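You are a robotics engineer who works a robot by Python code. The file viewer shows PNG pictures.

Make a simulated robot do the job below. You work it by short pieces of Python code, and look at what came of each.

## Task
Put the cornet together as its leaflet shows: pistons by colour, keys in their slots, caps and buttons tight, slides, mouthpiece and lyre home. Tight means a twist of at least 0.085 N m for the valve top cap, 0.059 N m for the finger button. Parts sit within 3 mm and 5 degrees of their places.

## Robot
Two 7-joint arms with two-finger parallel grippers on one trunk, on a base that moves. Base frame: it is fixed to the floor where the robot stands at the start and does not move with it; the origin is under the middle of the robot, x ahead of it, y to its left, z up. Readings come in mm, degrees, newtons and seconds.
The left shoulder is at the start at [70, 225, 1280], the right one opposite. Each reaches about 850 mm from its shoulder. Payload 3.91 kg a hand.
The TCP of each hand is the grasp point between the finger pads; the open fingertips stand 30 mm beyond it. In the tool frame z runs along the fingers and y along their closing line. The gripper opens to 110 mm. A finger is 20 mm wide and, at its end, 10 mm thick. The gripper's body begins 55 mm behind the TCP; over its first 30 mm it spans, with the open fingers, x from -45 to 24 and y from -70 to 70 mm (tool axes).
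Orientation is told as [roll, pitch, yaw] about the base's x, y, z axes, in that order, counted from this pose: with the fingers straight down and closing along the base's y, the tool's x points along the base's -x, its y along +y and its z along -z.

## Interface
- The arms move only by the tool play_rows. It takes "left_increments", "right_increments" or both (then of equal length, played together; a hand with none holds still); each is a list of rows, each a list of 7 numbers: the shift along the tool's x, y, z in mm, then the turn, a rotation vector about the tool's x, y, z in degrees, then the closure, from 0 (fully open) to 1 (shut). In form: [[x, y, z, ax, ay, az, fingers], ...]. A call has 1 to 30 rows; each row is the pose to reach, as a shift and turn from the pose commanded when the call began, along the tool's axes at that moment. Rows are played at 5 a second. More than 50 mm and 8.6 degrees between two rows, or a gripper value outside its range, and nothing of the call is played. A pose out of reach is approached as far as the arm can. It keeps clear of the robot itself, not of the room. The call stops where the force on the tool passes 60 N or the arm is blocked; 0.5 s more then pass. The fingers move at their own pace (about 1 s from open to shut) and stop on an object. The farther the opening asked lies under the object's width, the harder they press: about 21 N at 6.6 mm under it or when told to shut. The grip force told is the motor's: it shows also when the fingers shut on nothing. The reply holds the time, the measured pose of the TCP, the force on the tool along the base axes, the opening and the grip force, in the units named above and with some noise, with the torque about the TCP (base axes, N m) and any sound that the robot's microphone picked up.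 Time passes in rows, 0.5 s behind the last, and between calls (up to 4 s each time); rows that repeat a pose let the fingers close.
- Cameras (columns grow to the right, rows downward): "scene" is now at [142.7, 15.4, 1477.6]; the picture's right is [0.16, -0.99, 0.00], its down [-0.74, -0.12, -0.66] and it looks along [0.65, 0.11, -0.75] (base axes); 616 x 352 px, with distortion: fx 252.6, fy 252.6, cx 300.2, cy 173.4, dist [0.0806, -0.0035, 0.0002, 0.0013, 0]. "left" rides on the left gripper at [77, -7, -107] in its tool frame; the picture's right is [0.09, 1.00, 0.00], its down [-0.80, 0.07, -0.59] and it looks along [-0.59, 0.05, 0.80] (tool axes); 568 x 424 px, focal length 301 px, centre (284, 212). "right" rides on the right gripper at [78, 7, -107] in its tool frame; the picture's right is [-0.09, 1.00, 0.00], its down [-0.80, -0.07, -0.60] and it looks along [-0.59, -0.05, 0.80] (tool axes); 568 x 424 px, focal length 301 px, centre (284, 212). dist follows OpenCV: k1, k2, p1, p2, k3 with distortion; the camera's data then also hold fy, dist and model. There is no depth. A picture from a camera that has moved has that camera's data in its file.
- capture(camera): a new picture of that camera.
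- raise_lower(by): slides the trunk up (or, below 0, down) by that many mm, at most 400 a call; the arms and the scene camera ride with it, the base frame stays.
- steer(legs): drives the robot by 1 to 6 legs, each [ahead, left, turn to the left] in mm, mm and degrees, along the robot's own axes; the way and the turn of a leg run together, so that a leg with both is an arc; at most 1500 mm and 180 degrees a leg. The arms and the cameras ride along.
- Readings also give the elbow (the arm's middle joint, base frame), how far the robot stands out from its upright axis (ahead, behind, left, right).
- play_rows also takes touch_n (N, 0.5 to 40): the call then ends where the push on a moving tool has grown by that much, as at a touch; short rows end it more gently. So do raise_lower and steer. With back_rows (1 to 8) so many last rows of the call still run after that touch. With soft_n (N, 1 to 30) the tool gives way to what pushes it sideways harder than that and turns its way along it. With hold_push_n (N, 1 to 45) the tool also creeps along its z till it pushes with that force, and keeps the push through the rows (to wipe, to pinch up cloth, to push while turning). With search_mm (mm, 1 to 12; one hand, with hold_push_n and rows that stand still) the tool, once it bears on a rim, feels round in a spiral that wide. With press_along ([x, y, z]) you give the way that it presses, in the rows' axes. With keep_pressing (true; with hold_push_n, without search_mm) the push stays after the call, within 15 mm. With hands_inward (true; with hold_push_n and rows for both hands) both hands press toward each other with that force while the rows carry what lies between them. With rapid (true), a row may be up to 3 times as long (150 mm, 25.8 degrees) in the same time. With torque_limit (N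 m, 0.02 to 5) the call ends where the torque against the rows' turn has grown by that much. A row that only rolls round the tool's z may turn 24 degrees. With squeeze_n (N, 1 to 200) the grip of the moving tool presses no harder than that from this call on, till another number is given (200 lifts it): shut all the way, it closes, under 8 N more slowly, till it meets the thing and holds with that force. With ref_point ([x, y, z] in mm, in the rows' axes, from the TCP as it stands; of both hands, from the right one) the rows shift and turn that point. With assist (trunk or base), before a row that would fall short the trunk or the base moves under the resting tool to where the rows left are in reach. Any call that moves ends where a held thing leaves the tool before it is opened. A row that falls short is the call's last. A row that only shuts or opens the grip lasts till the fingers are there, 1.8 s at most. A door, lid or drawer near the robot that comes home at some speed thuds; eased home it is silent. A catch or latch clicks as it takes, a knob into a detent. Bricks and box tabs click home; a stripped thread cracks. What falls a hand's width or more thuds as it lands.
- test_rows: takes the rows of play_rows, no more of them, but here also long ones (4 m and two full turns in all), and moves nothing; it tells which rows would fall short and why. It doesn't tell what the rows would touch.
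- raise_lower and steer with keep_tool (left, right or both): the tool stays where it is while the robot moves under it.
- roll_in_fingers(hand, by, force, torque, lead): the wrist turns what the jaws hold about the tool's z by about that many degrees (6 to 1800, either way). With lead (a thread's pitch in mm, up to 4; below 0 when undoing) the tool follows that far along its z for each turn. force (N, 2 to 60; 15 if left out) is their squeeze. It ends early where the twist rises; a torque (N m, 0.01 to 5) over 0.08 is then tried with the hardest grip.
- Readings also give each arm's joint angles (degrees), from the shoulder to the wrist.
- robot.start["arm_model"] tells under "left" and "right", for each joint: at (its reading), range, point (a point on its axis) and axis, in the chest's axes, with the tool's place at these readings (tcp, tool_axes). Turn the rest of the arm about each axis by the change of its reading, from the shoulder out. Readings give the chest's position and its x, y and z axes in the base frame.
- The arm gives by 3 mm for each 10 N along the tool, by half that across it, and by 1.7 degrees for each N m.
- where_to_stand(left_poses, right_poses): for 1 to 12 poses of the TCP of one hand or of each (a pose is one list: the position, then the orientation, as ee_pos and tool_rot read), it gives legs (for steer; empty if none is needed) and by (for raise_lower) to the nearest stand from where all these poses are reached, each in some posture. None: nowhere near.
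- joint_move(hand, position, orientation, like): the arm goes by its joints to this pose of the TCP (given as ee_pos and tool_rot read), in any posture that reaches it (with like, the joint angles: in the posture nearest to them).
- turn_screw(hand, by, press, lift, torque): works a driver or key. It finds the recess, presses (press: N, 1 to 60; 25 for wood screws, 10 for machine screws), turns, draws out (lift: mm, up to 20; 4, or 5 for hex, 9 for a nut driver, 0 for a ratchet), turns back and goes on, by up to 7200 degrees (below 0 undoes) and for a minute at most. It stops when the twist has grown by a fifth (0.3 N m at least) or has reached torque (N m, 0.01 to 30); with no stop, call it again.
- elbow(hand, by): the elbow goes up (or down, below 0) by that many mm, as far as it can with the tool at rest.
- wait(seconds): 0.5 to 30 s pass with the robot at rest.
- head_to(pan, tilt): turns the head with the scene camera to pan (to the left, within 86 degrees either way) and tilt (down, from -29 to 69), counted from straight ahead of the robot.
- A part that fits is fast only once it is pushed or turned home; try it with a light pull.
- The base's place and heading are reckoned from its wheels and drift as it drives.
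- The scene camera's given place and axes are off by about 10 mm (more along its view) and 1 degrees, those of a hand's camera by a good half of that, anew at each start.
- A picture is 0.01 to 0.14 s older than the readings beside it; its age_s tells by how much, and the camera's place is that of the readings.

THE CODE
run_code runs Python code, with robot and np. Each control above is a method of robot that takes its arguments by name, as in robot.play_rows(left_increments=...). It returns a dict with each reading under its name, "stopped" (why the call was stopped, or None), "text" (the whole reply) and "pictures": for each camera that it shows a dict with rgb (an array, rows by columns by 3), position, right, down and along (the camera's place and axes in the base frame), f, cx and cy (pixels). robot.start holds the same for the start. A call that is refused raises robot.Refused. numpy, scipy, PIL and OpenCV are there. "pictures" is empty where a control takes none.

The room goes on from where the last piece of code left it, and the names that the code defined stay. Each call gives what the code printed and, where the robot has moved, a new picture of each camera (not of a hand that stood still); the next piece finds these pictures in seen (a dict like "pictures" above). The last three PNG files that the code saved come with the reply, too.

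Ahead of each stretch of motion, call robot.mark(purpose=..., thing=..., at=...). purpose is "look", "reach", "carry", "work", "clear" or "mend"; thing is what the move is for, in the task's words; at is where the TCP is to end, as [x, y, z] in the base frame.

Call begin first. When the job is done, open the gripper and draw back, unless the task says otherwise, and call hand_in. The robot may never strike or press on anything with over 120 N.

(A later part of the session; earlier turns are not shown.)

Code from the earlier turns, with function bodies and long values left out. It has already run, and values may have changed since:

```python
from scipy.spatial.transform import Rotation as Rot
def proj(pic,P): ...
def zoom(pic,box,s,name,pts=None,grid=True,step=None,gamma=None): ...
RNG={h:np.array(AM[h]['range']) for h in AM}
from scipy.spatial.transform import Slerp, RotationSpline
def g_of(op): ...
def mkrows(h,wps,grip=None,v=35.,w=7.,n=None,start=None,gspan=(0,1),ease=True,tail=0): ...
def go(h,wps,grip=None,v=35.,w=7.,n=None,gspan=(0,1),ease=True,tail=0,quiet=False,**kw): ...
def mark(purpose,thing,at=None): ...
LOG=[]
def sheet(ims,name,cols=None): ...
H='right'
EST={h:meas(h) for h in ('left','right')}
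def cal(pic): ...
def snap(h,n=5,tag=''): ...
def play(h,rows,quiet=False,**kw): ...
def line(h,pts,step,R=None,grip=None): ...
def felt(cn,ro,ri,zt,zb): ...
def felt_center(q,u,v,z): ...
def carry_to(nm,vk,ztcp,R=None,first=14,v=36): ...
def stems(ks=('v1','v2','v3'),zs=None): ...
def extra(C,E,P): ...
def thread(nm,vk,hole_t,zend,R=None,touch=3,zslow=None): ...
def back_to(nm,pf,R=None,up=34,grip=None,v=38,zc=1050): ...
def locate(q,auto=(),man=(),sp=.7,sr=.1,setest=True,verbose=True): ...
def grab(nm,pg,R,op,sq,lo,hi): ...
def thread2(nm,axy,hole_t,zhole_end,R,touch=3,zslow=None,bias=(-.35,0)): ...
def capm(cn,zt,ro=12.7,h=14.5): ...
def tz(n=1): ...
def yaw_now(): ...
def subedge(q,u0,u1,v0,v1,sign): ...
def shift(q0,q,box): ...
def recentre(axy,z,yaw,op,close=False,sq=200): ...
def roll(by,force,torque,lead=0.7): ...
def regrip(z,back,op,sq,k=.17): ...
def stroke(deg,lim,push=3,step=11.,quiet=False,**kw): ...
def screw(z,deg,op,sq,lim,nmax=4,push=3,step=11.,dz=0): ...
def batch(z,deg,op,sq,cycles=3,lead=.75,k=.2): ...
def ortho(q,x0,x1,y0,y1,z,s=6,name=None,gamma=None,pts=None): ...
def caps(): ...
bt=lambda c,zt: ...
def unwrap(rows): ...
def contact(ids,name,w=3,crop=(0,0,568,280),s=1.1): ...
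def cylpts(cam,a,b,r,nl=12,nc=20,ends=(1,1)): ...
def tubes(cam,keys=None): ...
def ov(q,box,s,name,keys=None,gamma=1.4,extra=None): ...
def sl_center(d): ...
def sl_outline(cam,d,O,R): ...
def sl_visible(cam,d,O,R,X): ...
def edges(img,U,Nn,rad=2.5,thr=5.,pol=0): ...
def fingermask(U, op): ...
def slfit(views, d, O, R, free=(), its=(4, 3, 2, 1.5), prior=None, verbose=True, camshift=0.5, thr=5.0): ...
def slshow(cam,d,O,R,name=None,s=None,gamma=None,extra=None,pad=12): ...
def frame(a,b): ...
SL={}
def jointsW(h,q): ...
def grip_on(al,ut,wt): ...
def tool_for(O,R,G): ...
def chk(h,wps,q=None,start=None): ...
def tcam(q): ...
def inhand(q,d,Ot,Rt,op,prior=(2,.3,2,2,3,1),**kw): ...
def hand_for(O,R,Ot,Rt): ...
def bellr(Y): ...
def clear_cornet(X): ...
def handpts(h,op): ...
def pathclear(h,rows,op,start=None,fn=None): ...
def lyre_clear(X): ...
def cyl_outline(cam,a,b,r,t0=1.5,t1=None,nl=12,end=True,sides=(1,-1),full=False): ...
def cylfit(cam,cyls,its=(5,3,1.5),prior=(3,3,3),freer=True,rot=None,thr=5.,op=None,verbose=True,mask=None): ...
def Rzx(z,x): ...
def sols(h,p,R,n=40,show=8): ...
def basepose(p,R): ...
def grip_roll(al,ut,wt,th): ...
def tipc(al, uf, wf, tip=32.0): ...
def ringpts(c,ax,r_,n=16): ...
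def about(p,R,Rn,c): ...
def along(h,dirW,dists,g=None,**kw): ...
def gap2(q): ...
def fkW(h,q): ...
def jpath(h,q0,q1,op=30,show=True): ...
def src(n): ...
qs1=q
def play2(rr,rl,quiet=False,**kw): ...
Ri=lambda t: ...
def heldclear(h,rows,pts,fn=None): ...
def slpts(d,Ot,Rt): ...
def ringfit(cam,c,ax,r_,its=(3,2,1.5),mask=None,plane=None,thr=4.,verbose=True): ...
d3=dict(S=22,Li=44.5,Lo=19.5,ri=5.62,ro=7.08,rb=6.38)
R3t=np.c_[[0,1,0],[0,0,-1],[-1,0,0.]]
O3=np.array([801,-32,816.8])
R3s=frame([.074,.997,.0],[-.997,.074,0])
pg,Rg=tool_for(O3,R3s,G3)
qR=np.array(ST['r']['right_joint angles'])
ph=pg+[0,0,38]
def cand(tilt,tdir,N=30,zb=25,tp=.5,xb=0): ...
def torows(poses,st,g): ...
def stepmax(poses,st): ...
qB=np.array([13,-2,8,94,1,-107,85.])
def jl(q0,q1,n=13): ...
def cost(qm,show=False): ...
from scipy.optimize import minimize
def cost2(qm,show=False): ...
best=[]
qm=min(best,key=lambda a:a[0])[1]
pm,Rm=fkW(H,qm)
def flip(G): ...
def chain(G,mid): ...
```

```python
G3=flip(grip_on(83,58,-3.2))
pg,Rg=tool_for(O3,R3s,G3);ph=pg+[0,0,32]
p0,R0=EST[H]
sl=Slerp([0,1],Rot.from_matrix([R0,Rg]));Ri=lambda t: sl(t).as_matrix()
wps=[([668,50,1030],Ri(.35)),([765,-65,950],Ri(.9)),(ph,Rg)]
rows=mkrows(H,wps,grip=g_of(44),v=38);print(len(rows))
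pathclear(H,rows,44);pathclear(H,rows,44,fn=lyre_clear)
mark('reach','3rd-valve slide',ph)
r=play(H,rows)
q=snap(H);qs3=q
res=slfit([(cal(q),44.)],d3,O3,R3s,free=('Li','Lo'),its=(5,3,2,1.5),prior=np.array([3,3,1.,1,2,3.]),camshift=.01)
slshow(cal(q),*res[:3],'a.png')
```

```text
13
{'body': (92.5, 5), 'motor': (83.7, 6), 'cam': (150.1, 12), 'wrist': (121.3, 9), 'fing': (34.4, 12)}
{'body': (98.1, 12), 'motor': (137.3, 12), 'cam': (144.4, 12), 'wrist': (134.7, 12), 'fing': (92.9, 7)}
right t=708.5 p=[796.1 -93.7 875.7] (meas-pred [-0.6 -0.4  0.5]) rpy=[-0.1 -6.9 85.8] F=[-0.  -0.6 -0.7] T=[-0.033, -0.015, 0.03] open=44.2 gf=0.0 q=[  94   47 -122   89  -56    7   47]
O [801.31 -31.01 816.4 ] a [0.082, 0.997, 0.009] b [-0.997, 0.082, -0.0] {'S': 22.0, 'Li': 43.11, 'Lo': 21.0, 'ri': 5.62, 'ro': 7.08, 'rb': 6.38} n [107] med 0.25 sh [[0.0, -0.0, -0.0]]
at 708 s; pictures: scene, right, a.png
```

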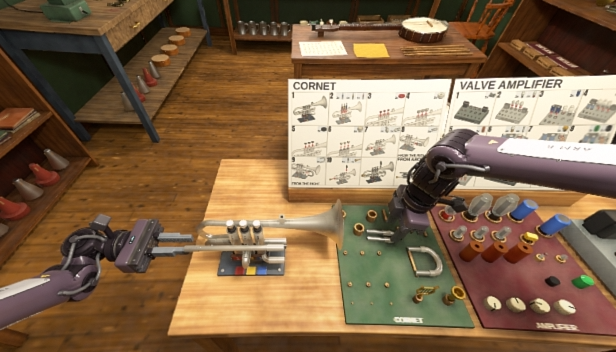

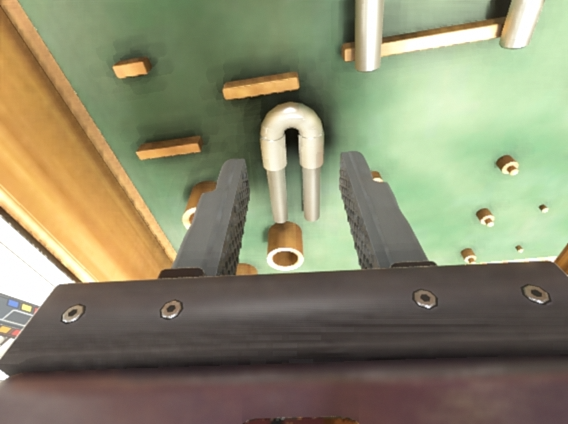

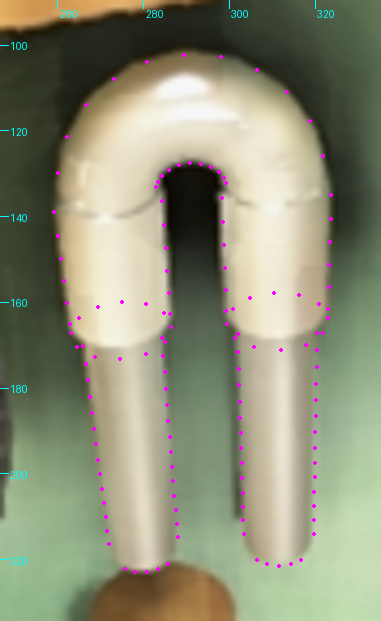

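```python
d3=dict(S=22,Li=44.8,Lo=19.3,ri=5.62,ro=7.08,rb=6.38)
O3=res[1].copy();a=res[2][:,0].copy();a[2]=0;a/=np.linalg.norm(a);R3s=frame(a,np.cross([0,0,1.],a))
O3[2]=res[1][2]-58*res[2][2,0];print(O3)
pg,Rg=tool_for(O3,R3s,G3);print(pg,min((pg+Rg@[x,0,32])[2] for x in (-10,10)))
mark('reach','3rd-valve slide',pg)
p0,R0=EST[H]
rows=line(H,[pg+[0,0,5],pg],[9,1.7],R=Rg)
r=play(H,rows,touch_n=2.5)
q=snap(H)
p,R=EST[H];Ot3=R.T@(O3-p);Rt3=R.T@R3s
res=slfit([(tcam(q),44.)],d3,Ot3,Rt3,its=(4,2.5,1.5),prior=np.array([2,2,2,.3,1,1.]),camshift=.01)
print(Ot3,p+R@res[1],R@res[2])
slshow(tcam(q),d3,res[1],res[2],'a.png')
```

```text
[801.31 -31.01 815.87]
[796.26 -92.45 842.45] 809.4703176035537
right t=710.5 p=[796.4 -92.6 842.7] (meas-pred [ 0.6 -0.7  1.1]) rpy=[-0.  -7.  85.3] F=[ 1.1  0.1 -0.2] T=[0.033, -0.046, 0.01] open=44.2 gf=0.0 q=[  89   45 -122   85  -52    7   46]
O [-58.02  -0.34  35.02] a [-0.993, 0.001, 0.121] b [0.001, 1.0, -0.0] {'S': 22.0, 'Li': 44.8, 'Lo': 19.3, 'ri': 5.62, 'ro': 7.08, 'rb': 6.38} n [102] med 0.27 sh [[0.0, -0.0, 0.0]]
[-58.08   0.12  34.21] [801.78 -31.   815.06] [[ 0.08 -1.   -0.  ]
 [ 1.    0.08 -0.  ]
 [ 0.   -0.    1.  ]]
at 710 s; pictures: scene, right, a.png
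```

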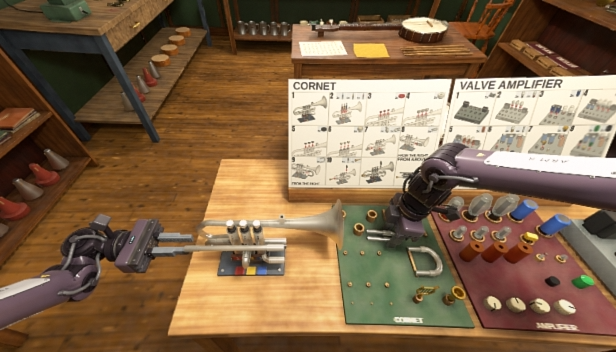

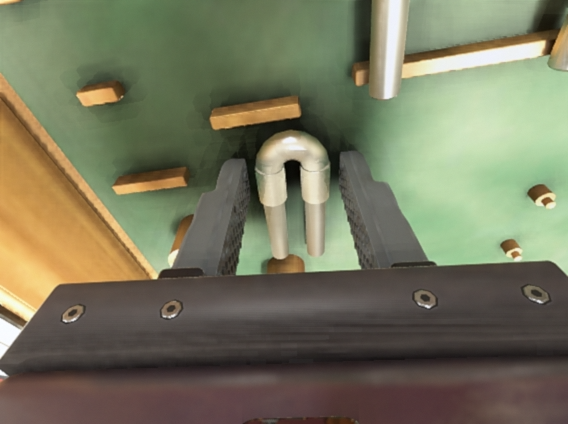

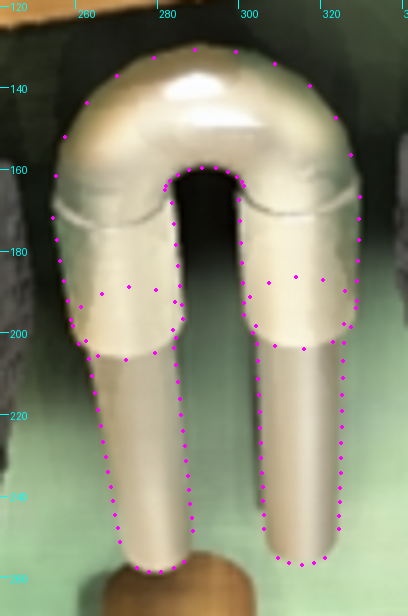

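```python
Ot3,Rt3=res[1]-[0,res[1][1],1.0],res[2]
p0,R0=EST[H];p0=p0-[0,0,1]
def carry3(p0,R0,Ot3,Rt3):
    pa,Ra=hand_for(np.array([732,184.5,893.5]),R3t,Ot3,Rt3)
    sl=Slerp([0,1],Rot.from_matrix([R0,Ra]));Ri=lambda t: sl(t).as_matrix()
    return [(p0+[0,-2,40],R0),([735,-55,925],Ri(.3)),([655,10,915],Ri(.72)),([648,95,899],Ri(.97)),(pa-[25,2,0],Ra),(pa,Ra)]
wps=carry3(p0,R0,Ot3,Rt3)
rows=mkrows(H,wps,start=(p0,R0),v=32,w=6.5);print(len(rows))
pathclear(H,rows,36);pathclear(H,rows,36,fn=lyre_clear);heldclear(H,rows,slpts(d3,Ot3,Rt3))
print(robot.test_rows(right_increments=rows)['text']);chk(H,wps)
```

```text
21
{'body': (27.4, 18), 'motor': (54.5, 20), 'cam': (62.4, 20), 'wrist': (36.4, 18), 'fing': (7.5, 0)}
{'body': (41.7, 8), 'motor': (109.6, 7), 'cam': (70.1, 10), 'wrist': (88.1, 9), 'fing': (55.7, 8)}
[11.8, 28.9, 48.3, 62.3, 74.0, 73.4, 62.1, 52.7, 43.8, 35.8, 26.1, 19.8, 21.0, 25.0, 28.6, 31.8, 37.3, 28.2, 15.7, 7.2, 7.1]
every row is in reach
[796. -95. 882.] [-0. -7. 85.] q [  93.   47. -121.   88.  -56.    8.   47.] err 0.0 worst 0.1
       [[582, -266, 1279], [787, -119, 1145], [794, -118, 1070]]
[735 -55 925] [-27.  -7.  90.] q [  96.   66. -123.  124.  -41.  -31.   48.] err 0.0 worst 0.0
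       [[502, -326, 1281], [643, -109, 1159], [648, -75, 1093]]
[655  10 915] [-65.  -4.  95.] q [  30.   54. -113.  127.   81.  -35.  -60.] err 0.1 worst 0.3
       [[450, -293, 1109], [415, -38, 985], [484, -11, 995]]
[648  95 899] [-87.  -0.  97.] q [  3.  32. -89. 104.  81.  -3. -71.] err 0.0 worst 0.2
       [[376, -203, 1013], [385, 62, 907], [460, 72, 908]]
[680. 121. 893.] [-90.  -0.  97.] q [  6.  26. -87.  97.  79.  -3. -70.] err 0.1 worst 0.1
       [[392, -175, 1001], [418, 87, 889], [492, 98, 894]]
[705. 123. 893.] [-90.  -0.  97.] q [  8.  26. -85.  95.  76.  -5. -68.] err 0.0 worst 0.0
       [[404, -171, 1001], [443, 88, 887], [517, 100, 893]]
at 710 s; pictures: scene
```

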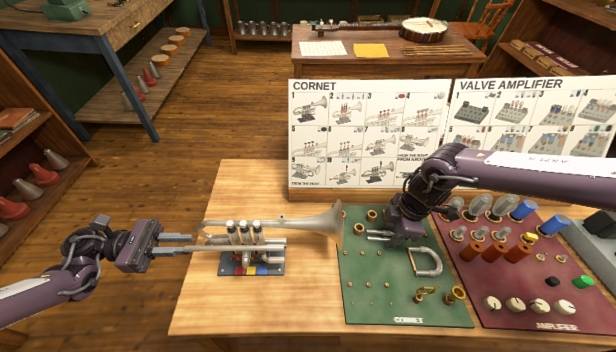

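```python
def carry3(p0,R0,Ot3,Rt3):
    pa,Ra=hand_for(np.array([730,183.5,893.5]),R3t,Ot3,Rt3)
    sl=Slerp([0,1],Rot.from_matrix([R0,Ra]));Ri=lambda t: sl(t).as_matrix()
    return [(p0+[0,-2,40],R0),([730,-62,928],Ri(.3)),([648,-12,922],Ri(.75)),([636,88,900],Ri(.98)),(pa-[25,2,0],Ra),(pa,Ra)]
wps=carry3(p0,R0,Ot3,Rt3)
rows=mkrows(H,wps,start=(p0,R0),v=32,w=6.5);print(len(rows))
pathclear(H,rows,36);pathclear(H,rows,36,fn=lyre_clear);heldclear(H,rows,slpts(d3,Ot3,Rt3))
t=robot.test_rows(right_increments=rows)['text'];print(t);assert 'every row' in t
dv=EST[H][1].T@np.array([0.3,0,-1.])
r=play(H,[[float(v) for v in dv]+[0,0,0,g_of(44)],[float(v) for v in dv]+[0,0,0,1.0]],squeeze_n=5)
assert 33<r['right_opening']<37.5
q=snap(H,n=3);qg3=q
Ot3,Rt3=inhand(q,d3,Ot3,Rt3,r['right_opening'],prior=(1.5,.5,1.5,.3,1,1))
wps=carry3(*EST[H],Ot3,Rt3)
mark('carry','3rd-valve slide',wps[-1][0])
r=go(H,wps,v=32,w=6.5)
q=snap(H);q31=q
Ot3b,Rt3b=inhand(q,d3,Ot3,Rt3,r['right_opening'],prior=(1.5,.5,1.5,3,1,1))
p,R=EST[H];print(p+R@Ot3b,R@Rt3b)
X,N=sl_outline(cal(q),d3,p+R@Ot3b,R@Rt3b)
ov(q,(235,115,355,280),6,'a.png',keys=['s3u','s3l','mu','ml'],extra=X,gamma=1.2)
```

```text
22
{'body': (27.4, 19), 'motor': (54.5, 21), 'cam': (62.4, 21), 'wrist': (36.4, 19), 'fing': (7.4, 0)}
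{'body': (39.4, 8), 'motor': (102.1, 8), 'cam': (75.9, 10), 'wrist': (91.1, 9), 'fing': (44.1, 9)}
[11.6, 28.3, 47.9, 62.5, 75.0, 78.5, 69.5, 62.3, 56.3, 51.2, 45.7, 40.2, 36.6, 34.3, 33.3, 39.0, 43.8, 48.7, 28.0, 17.2, 8.2, 8.1]
every row is in reach
right t=711.7 p=[797.  -92.7 842.1] (meas-pred [ 1.1 -0.4  1.4]) rpy=[ 0.  -7.  85.4] F=[0.  0.6 0.3] T=[0.042, -0.048, -0.02] open=35.4 gf=4.8 q=[  89   45 -122   85  -52    7   46]
O [-57.96  -0.05  33.58] a [-0.993, 0.001, 0.12] b [0.001, 1.0, 0.0] {'S': 22.0, 'Li': 44.8, 'Lo': 19.3, 'ri': 5.62, 'ro': 7.08, 'rb': 6.38} n [84] med 0.22 sh [[0.0, -0.0, -0.0]]
right t=716.9 p=[703.  122.5 893.1] (meas-pred [-1.1  1.1 -0.5]) rpy=[-89.9  -0.   96.9] F=[-0.9 -0.  -0.4] T=[0.017, 0.038, -0.01] open=35.1 gf=5.8 q=[ -2  25 -74  98  67   1 -73]
O [-57.84  -0.    32.78] a [-0.993, -0.002, 0.117] b [-0.003, 1.0, -0.006] {'S': 22.0, 'Li': 44.8, 'Lo': 19.3, 'ri': 5.62, 'ro': 7.08, 'rb': 6.38} n [86] med 0.2 sh [[0.0, 0.0, -0.0]]
[728.53 183.9  893.05] [[-0.   -0.01 -1.  ]
 [ 1.    0.   -0.  ]
 [ 0.   -1.    0.01]]
at 717 s; pictures: scene, right, a.png
```

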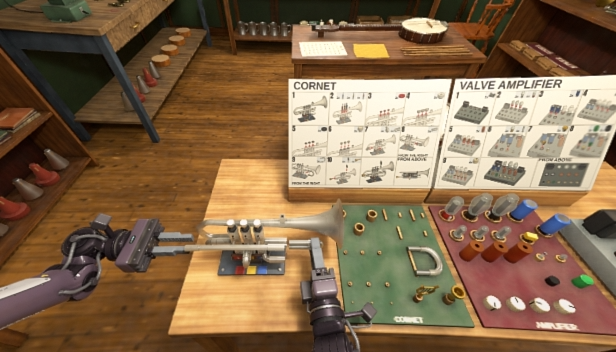

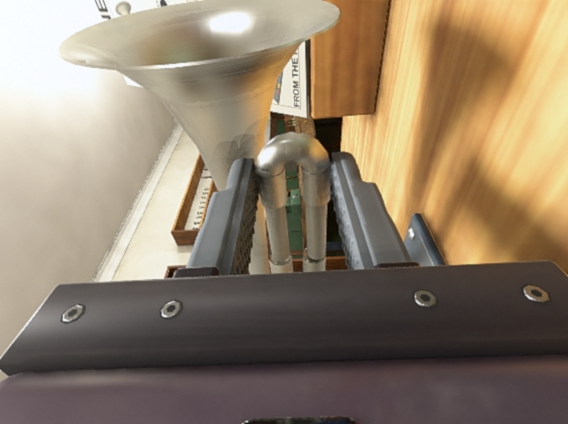

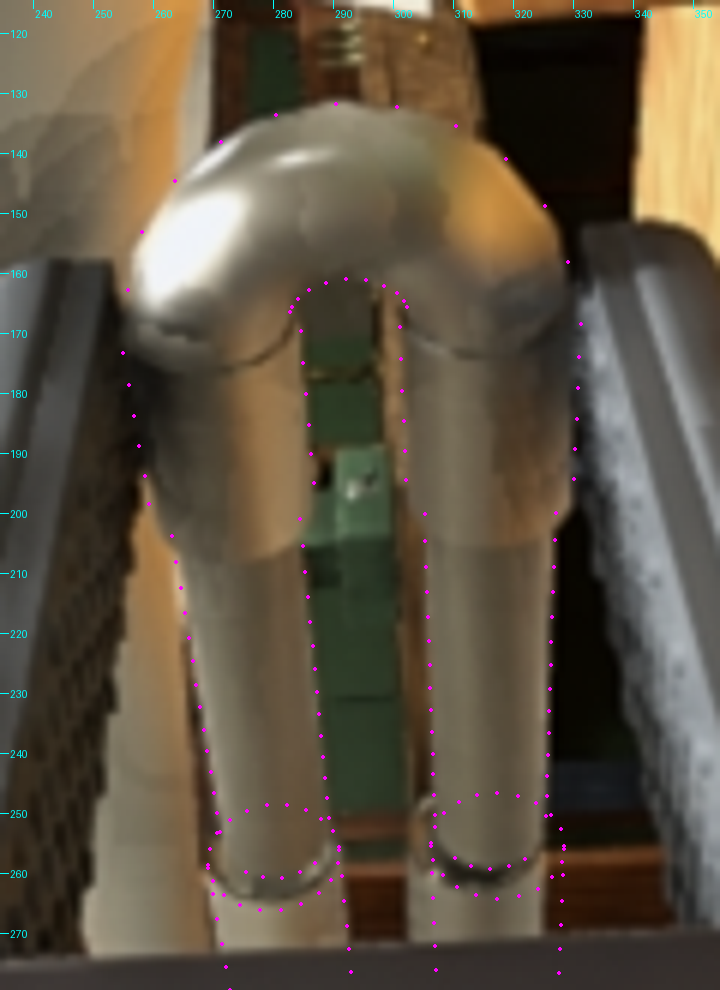

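```python
cam=cal(q);p,R=EST[H]
def mfit(cam,c,mask):
    return ringfit(cam,c,[0,1,0],7.2,its=(1.5,1),mask=mask)
cyl=[dict(a=[732,191.6,z],b=[732,215,z],r=7.25) for z in (882.5,904.5)]
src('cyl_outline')
ims=[zoom(qg3,(255,160,335,275),7,None,gamma=1.0),zoom(q,(255,160,335,275),7,None,gamma=.8)]
sheet(ims,'a.png')
zoom(q,(262,240,332,276),16,'b.png',gamma=.8)
```

```text
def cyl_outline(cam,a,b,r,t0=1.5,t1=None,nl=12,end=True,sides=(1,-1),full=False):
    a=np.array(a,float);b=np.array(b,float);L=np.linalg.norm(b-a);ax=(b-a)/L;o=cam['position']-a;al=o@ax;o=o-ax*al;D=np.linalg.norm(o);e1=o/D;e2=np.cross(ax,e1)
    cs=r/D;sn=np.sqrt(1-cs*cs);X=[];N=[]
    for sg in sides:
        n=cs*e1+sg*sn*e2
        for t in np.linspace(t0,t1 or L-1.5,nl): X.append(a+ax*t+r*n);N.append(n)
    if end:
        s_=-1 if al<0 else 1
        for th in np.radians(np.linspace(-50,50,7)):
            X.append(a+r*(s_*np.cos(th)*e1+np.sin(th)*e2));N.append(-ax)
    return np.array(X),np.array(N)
at 717 s; pictures: a.png, b.png
```

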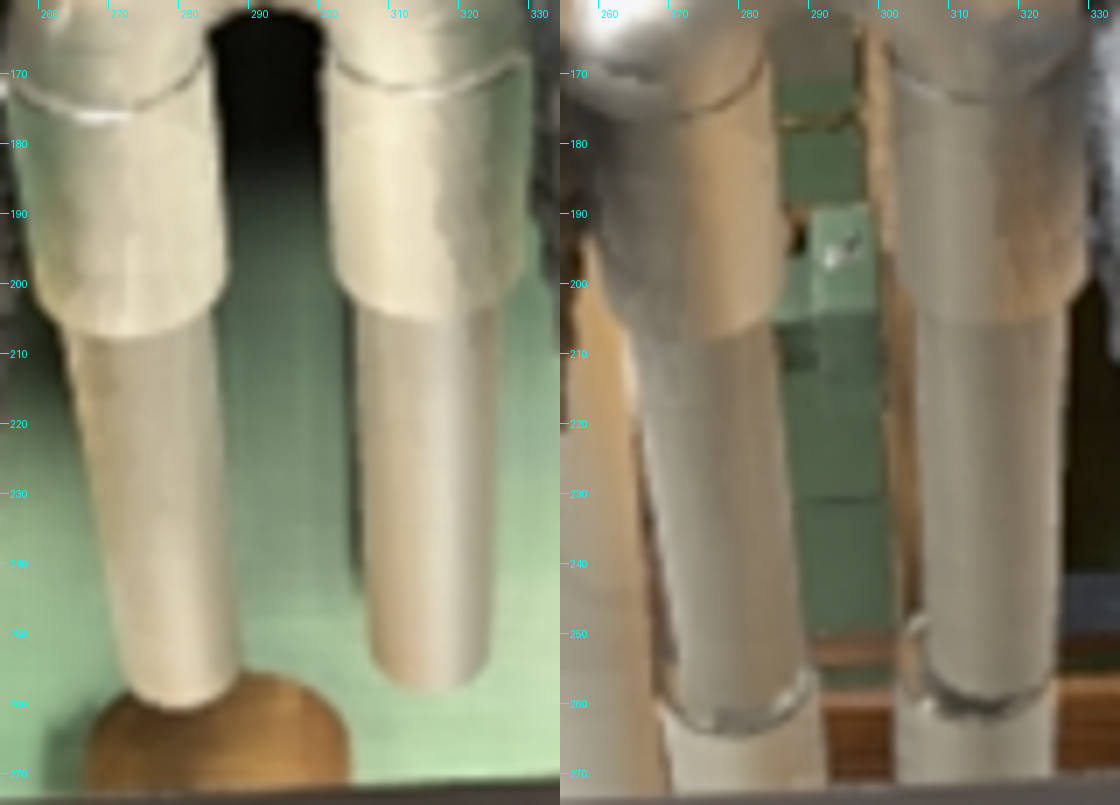

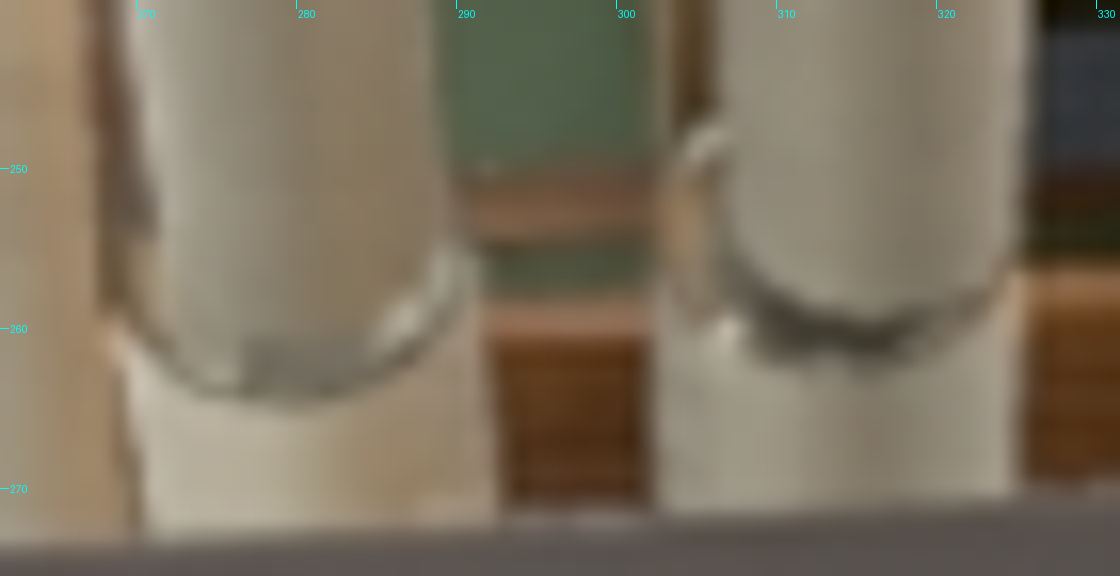

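```python
cyl=[dict(a=[732,191.6,z],b=[732,215,z],r=7.3,t0=1,t1=9,nl=8) for z in (882.5,904.5)]
msk=lambda U:(U[:,1]>271.5-(U[:,0]-280)*.04)
import functools
_co=cyl_outline
def cyl_outline_near(cam,a,b,r,**k):
    X,N=_co(cam,a,b,r,end=False,**k)
    a=np.array(a,float);ax=(np.array(b)-a);ax/=np.linalg.norm(ax);o=cam['position']-a;o-=ax*(o@ax);e1=o/np.linalg.norm(o);e2=np.cross(ax,e1)
    th=np.radians(np.linspace(-50,50,7));Xe=a+r*(np.cos(th)[:,None]*e1+np.sin(th)[:,None]*e2)
    return np.vstack([X,Xe]),np.vstack([N,np.tile(ax,(7,1))])
cyl_outline=cyl_outline_near
x,Xm=cylfit(cam,cyl,its=(2,1.2,1),prior=(2,2,3),mask=msk,thr=3.)
x2,Xm2=cylfit(cam,cyl,its=(2,1.2,1),prior=(2,.2,3),mask=msk,thr=3.)
cyl_outline=_co
print('tips',p+R@Ot3b)
zoom(q,(262,240,332,276),14,'b.png',gamma=.8,pts=proj(cam,Xm))
```

```text
shift [ 0.92 -0.74  0.68] dr 0.20 rot [-0. -0.  0.] n 41 med 0.14
shift [ 1.43 -0.02  0.67] dr 0.21 rot [-0. -0.  0.] n 42 med 0.18
tips [728.53 183.9  893.05]
at 717 s; pictures: b.png
```

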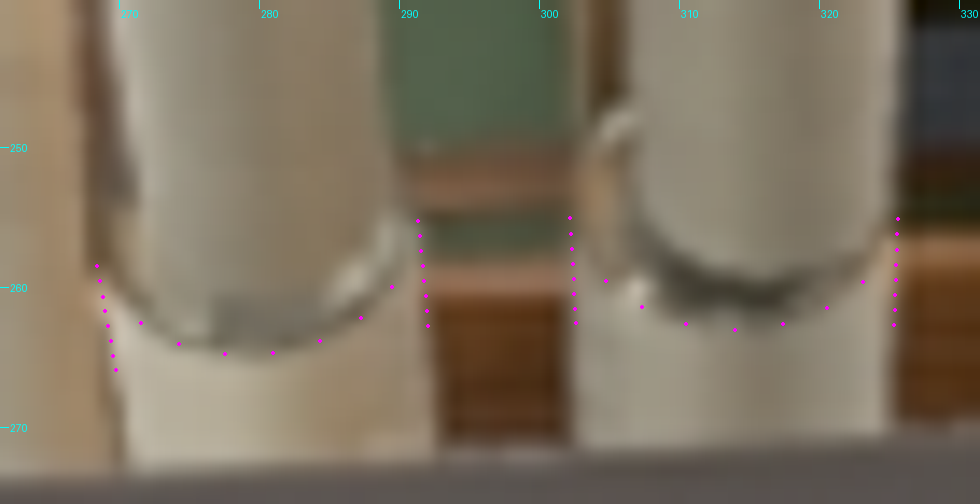

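```python
Ot3c=np.array([-58.07,0,33.0]);print((R@Rt3b).round(4))
Rt3c=frame(Rt3b[:,0]*.5+Rt3[:,0]*.5,Rt3[:,1])
tgt=lambda Y:hand_for(np.array([732.8,Y,894.2]),R3t,Ot3c,Rt3c)
poses=[tgt(Y) for Y in (186,187.5,189,190.5,192,193.5,195,197,199)]
rows=torows(poses,EST[H],1.0)
mark('work','3rd-valve slide (push home)',tgt(235.7)[0])
r=play(H,rows,touch_n=2.5)
q=snap(H);q32=q
zoom(q,(255,200,335,276),11,'b.png',gamma=.8)
```

```text
[[-0.   -0.01 -1.  ]
 [ 1.    0.   -0.  ]
 [ 0.   -1.    0.01]]
right t=719.0 p=[706.9 137.5 894.1] (meas-pred [-0.2  0.2 -0.4]) rpy=[-90.    0.1  96.7] F=[-0.3 -0.9 -0.8] T=[-0.026, 0.025, 0.01] open=35.6 gf=5.3 q=[ -1  22 -74  96  68   1 -74]
at 719 s; pictures: scene, right, b.png
```

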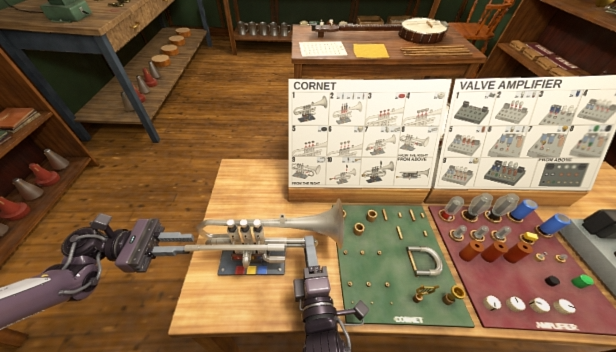

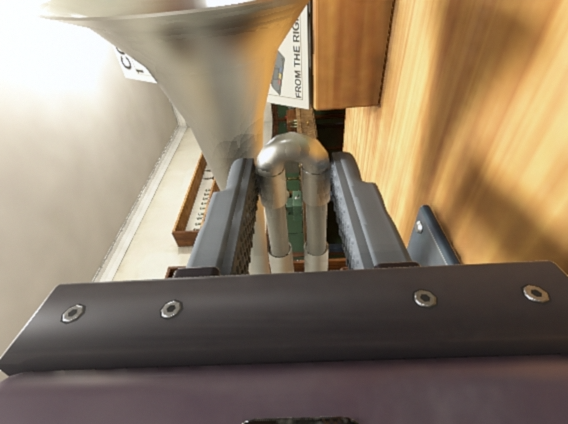

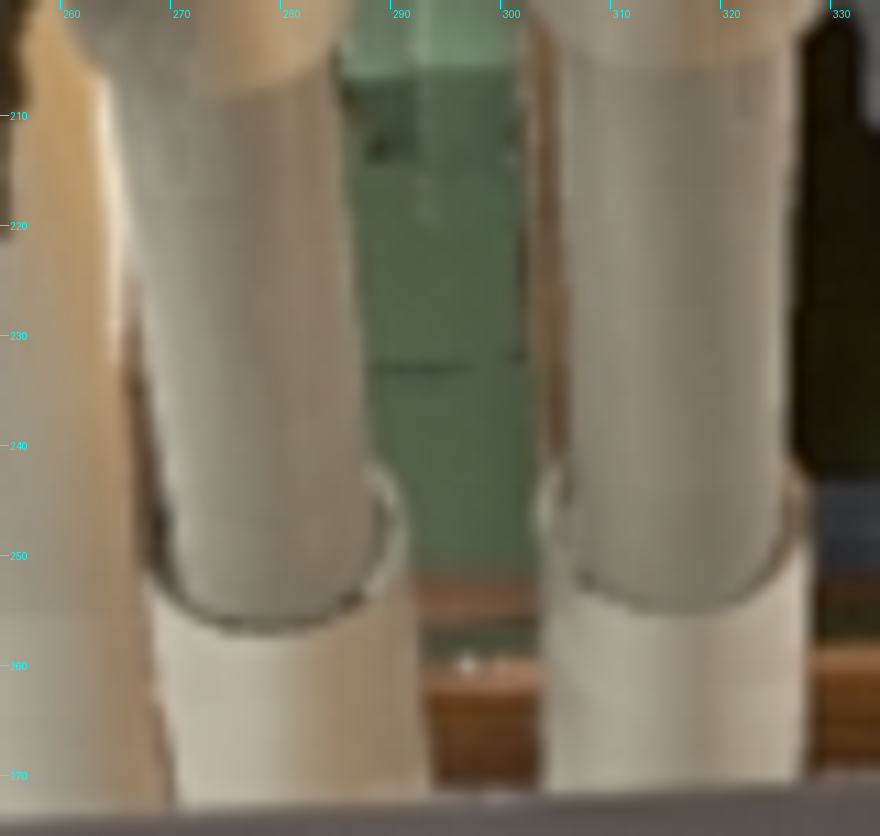

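```python
r=along(H,[0,1,0],[3,7,11,15,19,23,27,30,33,35,36.5,38,39.5,41,42.5],touch_n=6,squeeze_n=12)
q=snap(H);q33=q
zoom(q,(245,150,345,250),9,'b.png',gamma=.8)
```

```text
right t=722.5 p=[706.  175.2 894.7] (meas-pred [-0.9 -4.8  0.5]) rpy=[-89.8   0.   96.3] F=[-0.4 -3.2 -1.1] T=[-0.046, 0.028, -0.09] open=34.8 gf=12.2 q=[ -1  15 -74  92  68   2 -77]
    stopped in row 15 (right hand): the force on the tool changed by as much as was asked; the commanded pose now lies on the row's line, as far along as the tool got
   STOPPED: stopped in row 15 (right hand): the force on the tool changed by as much as was asked; the commanded pose now lies on the row's line, as far along as the tool got
at 723 s; pictures: scene, right, b.png
```

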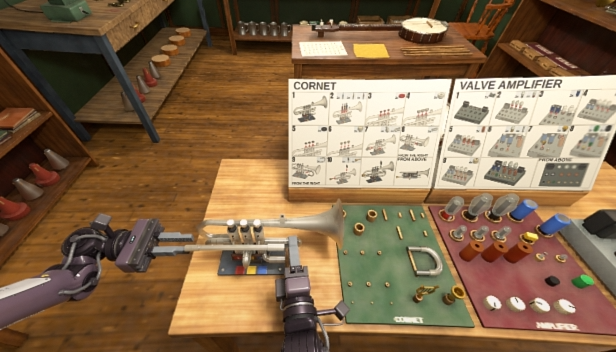

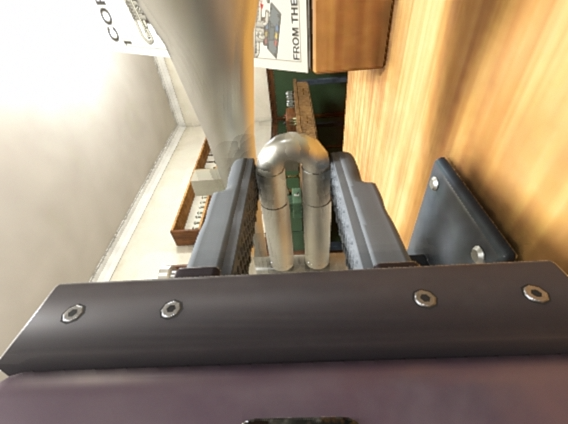

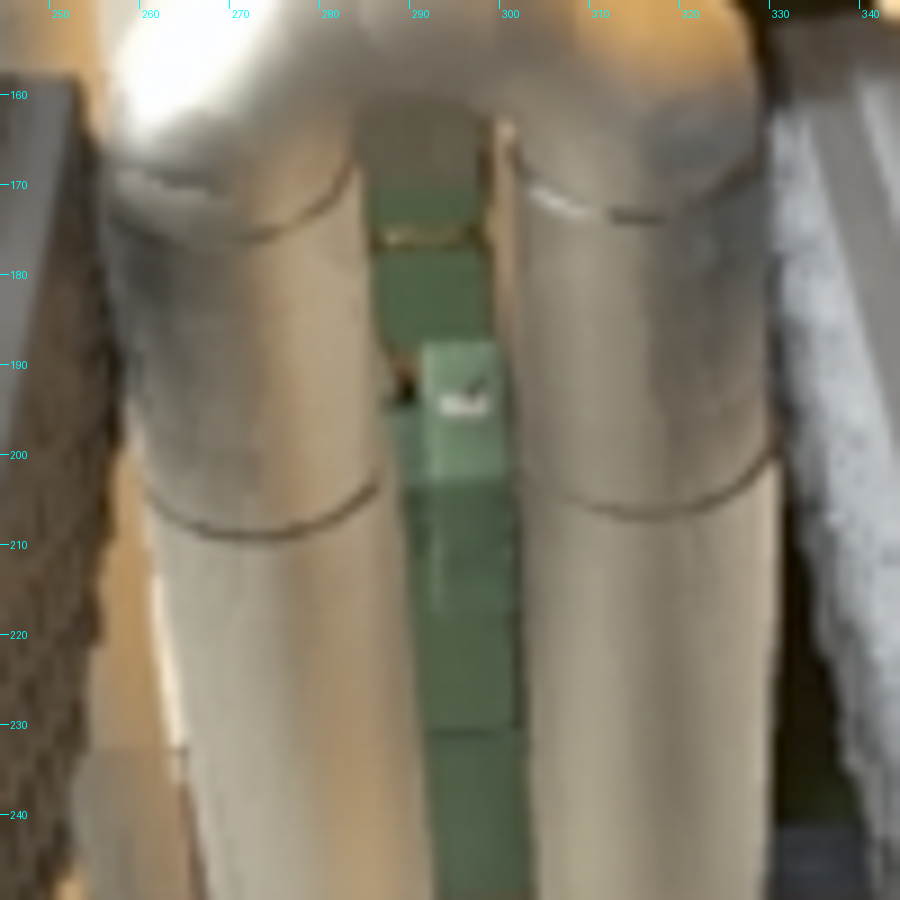

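```python
p0,R0=EST[H]
mark('clear','3rd-valve slide',p0-60*R0[:,2])
g=g_of(44)
r=play(H,[[0,0,0,0,0,0,g]])
q=snap(H);im1=zoom(q,(245,120,345,250),6,None,gamma=.8)
assert r['right_opening']>42
r=play(H,[[0,0,-s,0,0,0,g] for s in (5,15,30,48,62)])
q=snap(H);q34=q
sheet([im1,zoom(q,(215,90,385,280),4.1,None,gamma=.8)],'a.png')
print(SL['m'])
```

```text
right t=723.9 p=[706.  175.1 894.6] (meas-pred [ 0.1 -0.5 -0.3]) rpy=[-89.9   0.1  96.4] F=[ 0.4 -0.7  0.4] T=[0.008, -0.012, -0.01] open=44.1 gf=0.0 q=[ -1  15 -74  92  68   2 -76]
right t=725.3 p=[644.  166.8 894.4] (meas-pred [-0.6 -2.6 -0.5]) rpy=[-90.    0.1  96.5] F=[-0.  -0.1  0.2] T=[-0.023, -0.016, -0.01] open=44.1 gf=0.0 q=[-11  17 -74  97  69  10 -80]
({'S': np.float64(61.460800668557866), 'Li': 32, 'Lo': np.float64(5.952571963803097), 'ri': np.float64(5.5487183647531095), 'ro': np.float64(7.007294519721344), 'rb': np.float64(6.541998653151182)}, array([ 727.11, -127.3 ,  822.44]), array([[-0.  , -1.  , -0.03],
       [ 1.  ,  0.  , -0.01],
       [ 0.01, -0.03,  1.  ]]))
at 725 s; pictures: scene, right, a.png
```

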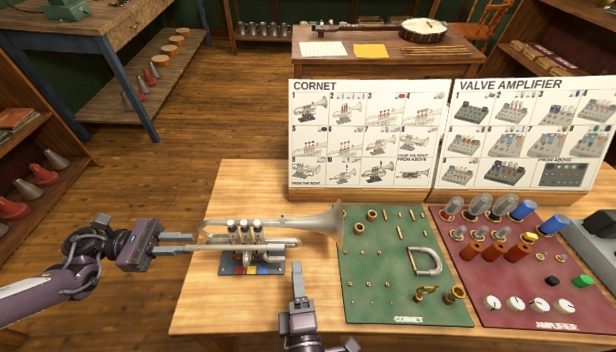

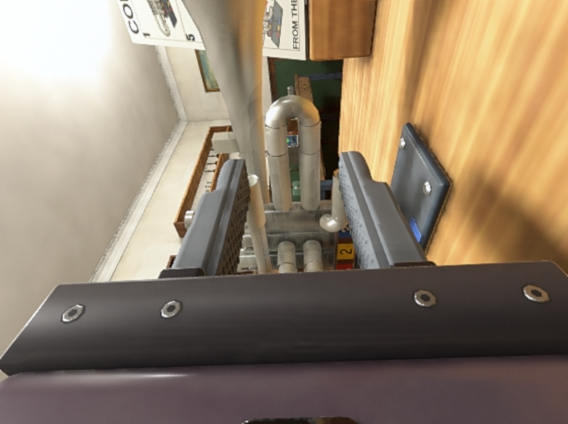

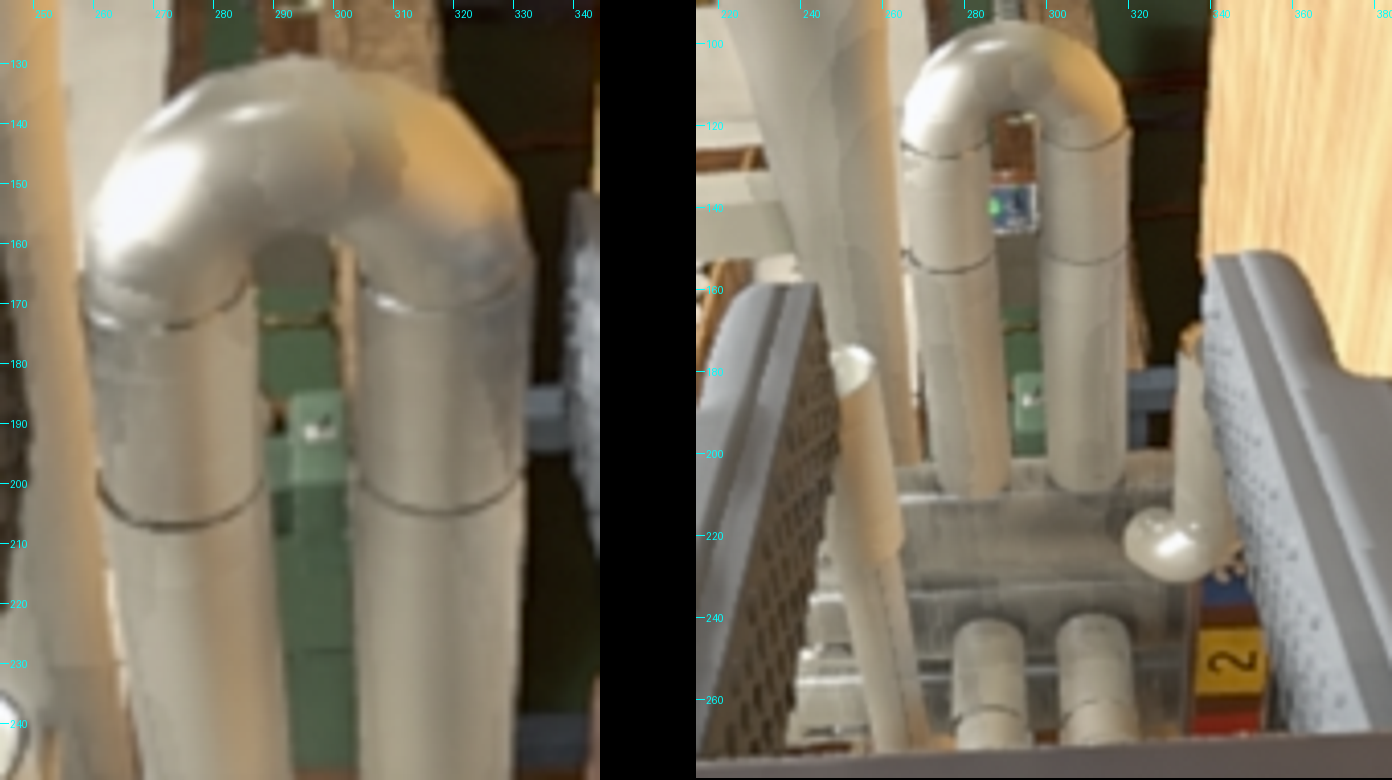

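```python
dm=dict(S=61.8,Li=31,Lo=10,ri=5.62,ro=7.08,rb=6.38)
Om=np.array([727.1,-127.3,823.]);Rms=frame([0,1,0],[-1,0,0])
Gm=flip(grip_on(85,43.5,-5))
pg,Rg=tool_for(Om,Rms,Gm);ph=pg+[0,0,35]
p0,R0=EST[H]
sl=Slerp([0,1],Rot.from_matrix([R0,Rg]));Ri=lambda t: sl(t).as_matrix()
wps=[([636,85,905],Ri(.03)),([660,-10,945],Ri(.35)),([728,-110,950],Ri(.85)),(ph+[0,8,25],Rg),(ph,Rg)]
rows=mkrows(H,wps,grip=g_of(88),gspan=(.4,1),v=34,w=6.5);print(len(rows))
pathclear(H,rows,88);pathclear(H,rows,88,fn=lyre_clear)
print(robot.test_rows(right_increments=rows)['text']);chk(H,wps+[(pg,Rg)])
```

```text
21
{'body': (28.0, 0), 'motor': (55.0, 0), 'cam': (63.2, 0), 'wrist': (37.2, 0), 'fing': (25.9, 0)}
{'body': (52.2, 20), 'motor': (68.2, 20), 'cam': (87.6, 6), 'wrist': (106.6, 20), 'fing': (18.7, 20)}
every row is in reach
[636  85 905] [-87.  -0.  96.] q [-13.  33. -71. 109.  69.   6. -77.] err 0.2 worst 0.2
       [[305, -204, 1020], [374, 57, 925], [447, 64, 914]]
[660 -10 945] [-59.  -3.  95.] q [-12.  62. -59. 138.  53. -38. -63.] err 0.1 worst 0.1
       [[338, -314, 1121], [429, -57, 1038], [499, -30, 1044]]
[ 728 -110  950] [-14.  -5.  91.] q [ 40.  66. -45. 115. -81. -22.  37.] err 0.1 worst 0.2
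       [[457, -327, 1183], [685, -156, 1203], [684, -127, 1134]]
[ 727. -165.  908.] [ 0. -5. 90.] q [ 56.  66. -67.  98. -81. -10.  28.] err 0.0 worst 0.1
       [[479, -325, 1206], [733, -200, 1170], [727, -182, 1097]]
[ 727. -173.  883.] [ 0. -5. 90.] q [ 54.  66. -68.  95. -77. -11.  25.] err 0.0 worst 0.0
       [[478, -324, 1200], [733, -209, 1144], [727, -190, 1072]]
[ 727. -173.  848.] [ 0. -5. 90.] q [ 51.  64. -70.  92. -72. -12.  22.] err 0.0 worst 0.0
       [[481, -319, 1188], [733, -211, 1109], [727, -190, 1037]]
at 725 s; pictures: scene
```

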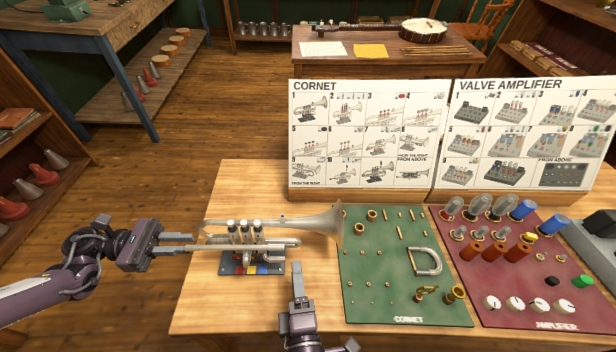

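```python
wps=[([636,80,903],Ri(.02)),([685,-20,925],Ri(.3)),([738,-110,940],Ri(.85)),(ph+[1,8,22],Rg),(ph,Rg)]
rows=mkrows(H,wps,grip=g_of(88),gspan=(.4,1),v=34,w=6.5);print(len(rows))
pathclear(H,rows,88);pathclear(H,rows,88,fn=lyre_clear)
t=robot.test_rows(right_increments=rows)['text'];print(t);assert 'every row' in t
mark('reach','main tuning slide',ph)
r=play(H,rows)
q=snap(H);qm1=q
sheet([slshow(cal(q),dm,Om,Rms,pad=30),ortho(q,665,790,-215,-110,823,s=5.5)],'a.png')
```

```text
22
{'body': (27.9, 0), 'motor': (54.8, 0), 'cam': (63.0, 0), 'wrist': (37.0, 0), 'fing': (25.8, 0)}
{'body': (28.2, 10), 'motor': (68.2, 21), 'cam': (58.3, 7), 'wrist': (76.5, 9), 'fing': (18.7, 21)}
every row is in reach
right t=730.6 p=[ 728.2 -173.4  882.7] (meas-pred [ 2.   0.1 -0.4]) rpy=[ 0.1 -5.  90.1] F=[1.1 0.2 0.7] T=[0.02, -0.003, -0.03] open=88.0 gf=0.1 q=[ 50  65 -63  96 -79 -12  24]
at 731 s; pictures: scene, right, a.png
```

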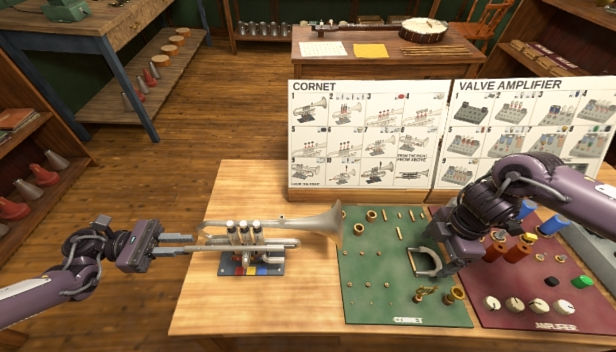

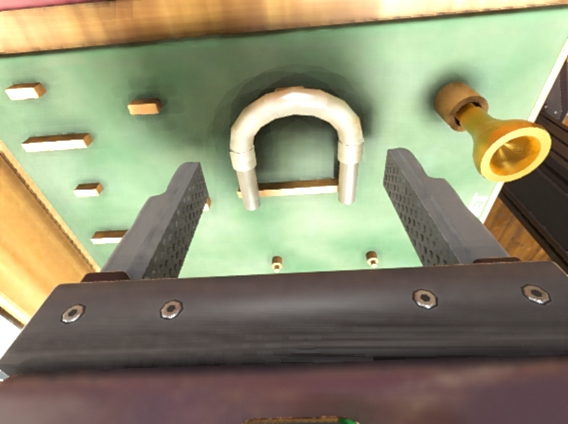

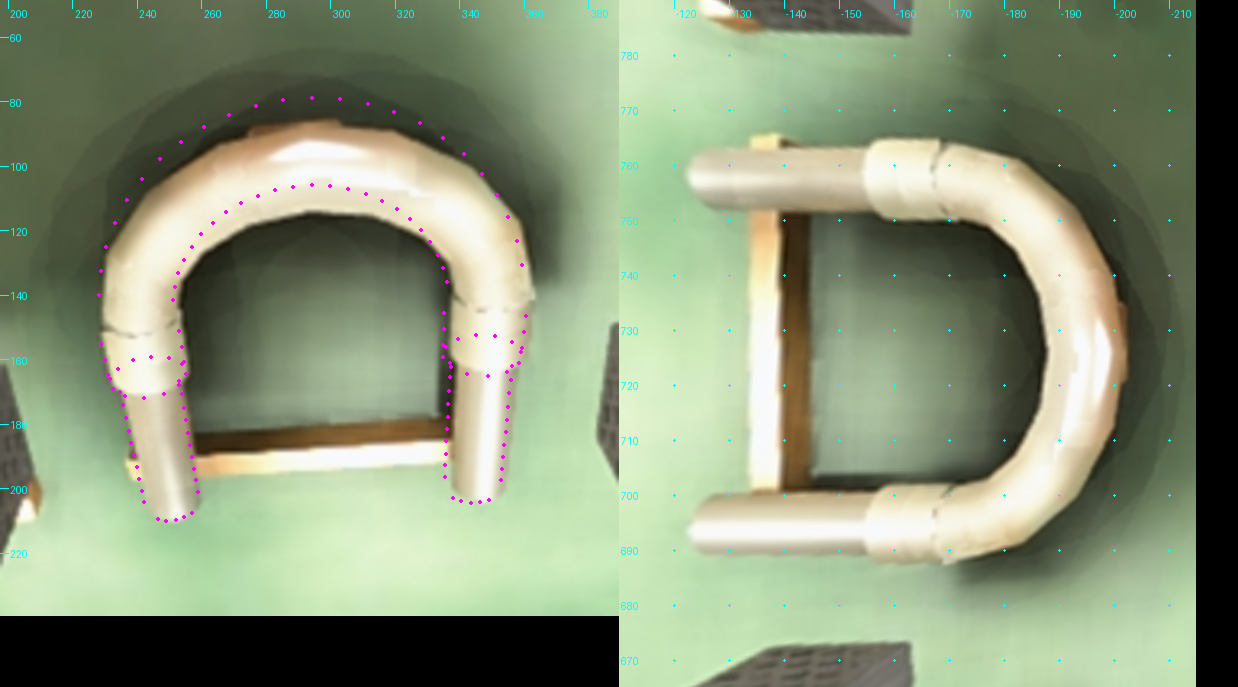

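```python
def sl_center(d):
    S,Li,Lo=d['S'],d['Li'],d['Lo'];D=d.get('D',S/2);C_=[];Rr=[];Tn=[];Id=[]
    for sg in (1,-1):
        for u in np.linspace(2,Li-2,d.get('nl',max(5,int(Li/3)))): C_.append([-u,sg*S/2,0]);Rr.append(d['ri']);Tn.append([1,0,0]);Id.append(0)
        for u in np.linspace(Li+2,Li+Lo-1.5,d.get('ns',max(3,int(Lo/3)))): C_.append([-u,sg*S/2,0]);Rr.append(d['ro']);Tn.append([1,0,0]);Id.append(1)
    for f in np.linspace(12,168,d.get('nb',max(11,int(S/2.5)))):
        f=np.radians(f);C_.append([-Li-Lo-D*np.sin(f),S/2*np.cos(f),0]);Rr.append(d['rb']);t=np.array([-D*np.cos(f),-S/2*np.sin(f),0]);Tn.append(t/np.linalg.norm(t));Id.append(2)
    return np.array(C_),np.array(Rr),np.array(Tn,float),np.array(Id)
dm=dict(S=62.5,Li=30.5,Lo=10.5,D=26.5,ri=5.62,ro=7.08,rb=6.38,nl=10,ns=4,nb=20)
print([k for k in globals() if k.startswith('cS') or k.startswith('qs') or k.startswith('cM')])
res=slfit([(cal(q),88.)],dm,Om+[-.7,0,0],Rms,free=('S','D'),its=(4,3,2,1.5),prior=np.array([3,3,.5,.5,1,2.]),camshift=.01)
sheet([slshow(cal(q),*res[:3],pad=15),slshow(cal(qs1),*res[:3],pad=15)],'a.png')
print(len(LOG));
vis=[]
for i,pic in enumerate(LOG):
    if pic['h']=='right' and 'est' in pic:
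        c=cal(pic);U=proj(c,res[1]+np.array([[0,31,0],[0,-31,0],[-68,0,0]])@res[2].T);dd=(res[1]-c['position'])@c['along']
        if dd>0 and (U[:,0]>10).all() and (U[:,0]<558).all() and (U[:,1]>5).all() and (U[:,1]<255).all(): vis.append((i,round(dd),c['position'].round().tolist()))
print(vis)
```

```text
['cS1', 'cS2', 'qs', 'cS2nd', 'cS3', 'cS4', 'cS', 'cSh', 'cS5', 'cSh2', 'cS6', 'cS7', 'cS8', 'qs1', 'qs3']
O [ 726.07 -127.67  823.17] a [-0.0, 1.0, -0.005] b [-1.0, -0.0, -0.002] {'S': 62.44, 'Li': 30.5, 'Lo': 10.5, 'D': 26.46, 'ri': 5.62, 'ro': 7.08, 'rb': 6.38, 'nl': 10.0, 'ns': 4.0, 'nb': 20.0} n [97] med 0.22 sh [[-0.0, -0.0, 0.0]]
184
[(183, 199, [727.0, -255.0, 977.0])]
at 731 s; pictures: a.png
```

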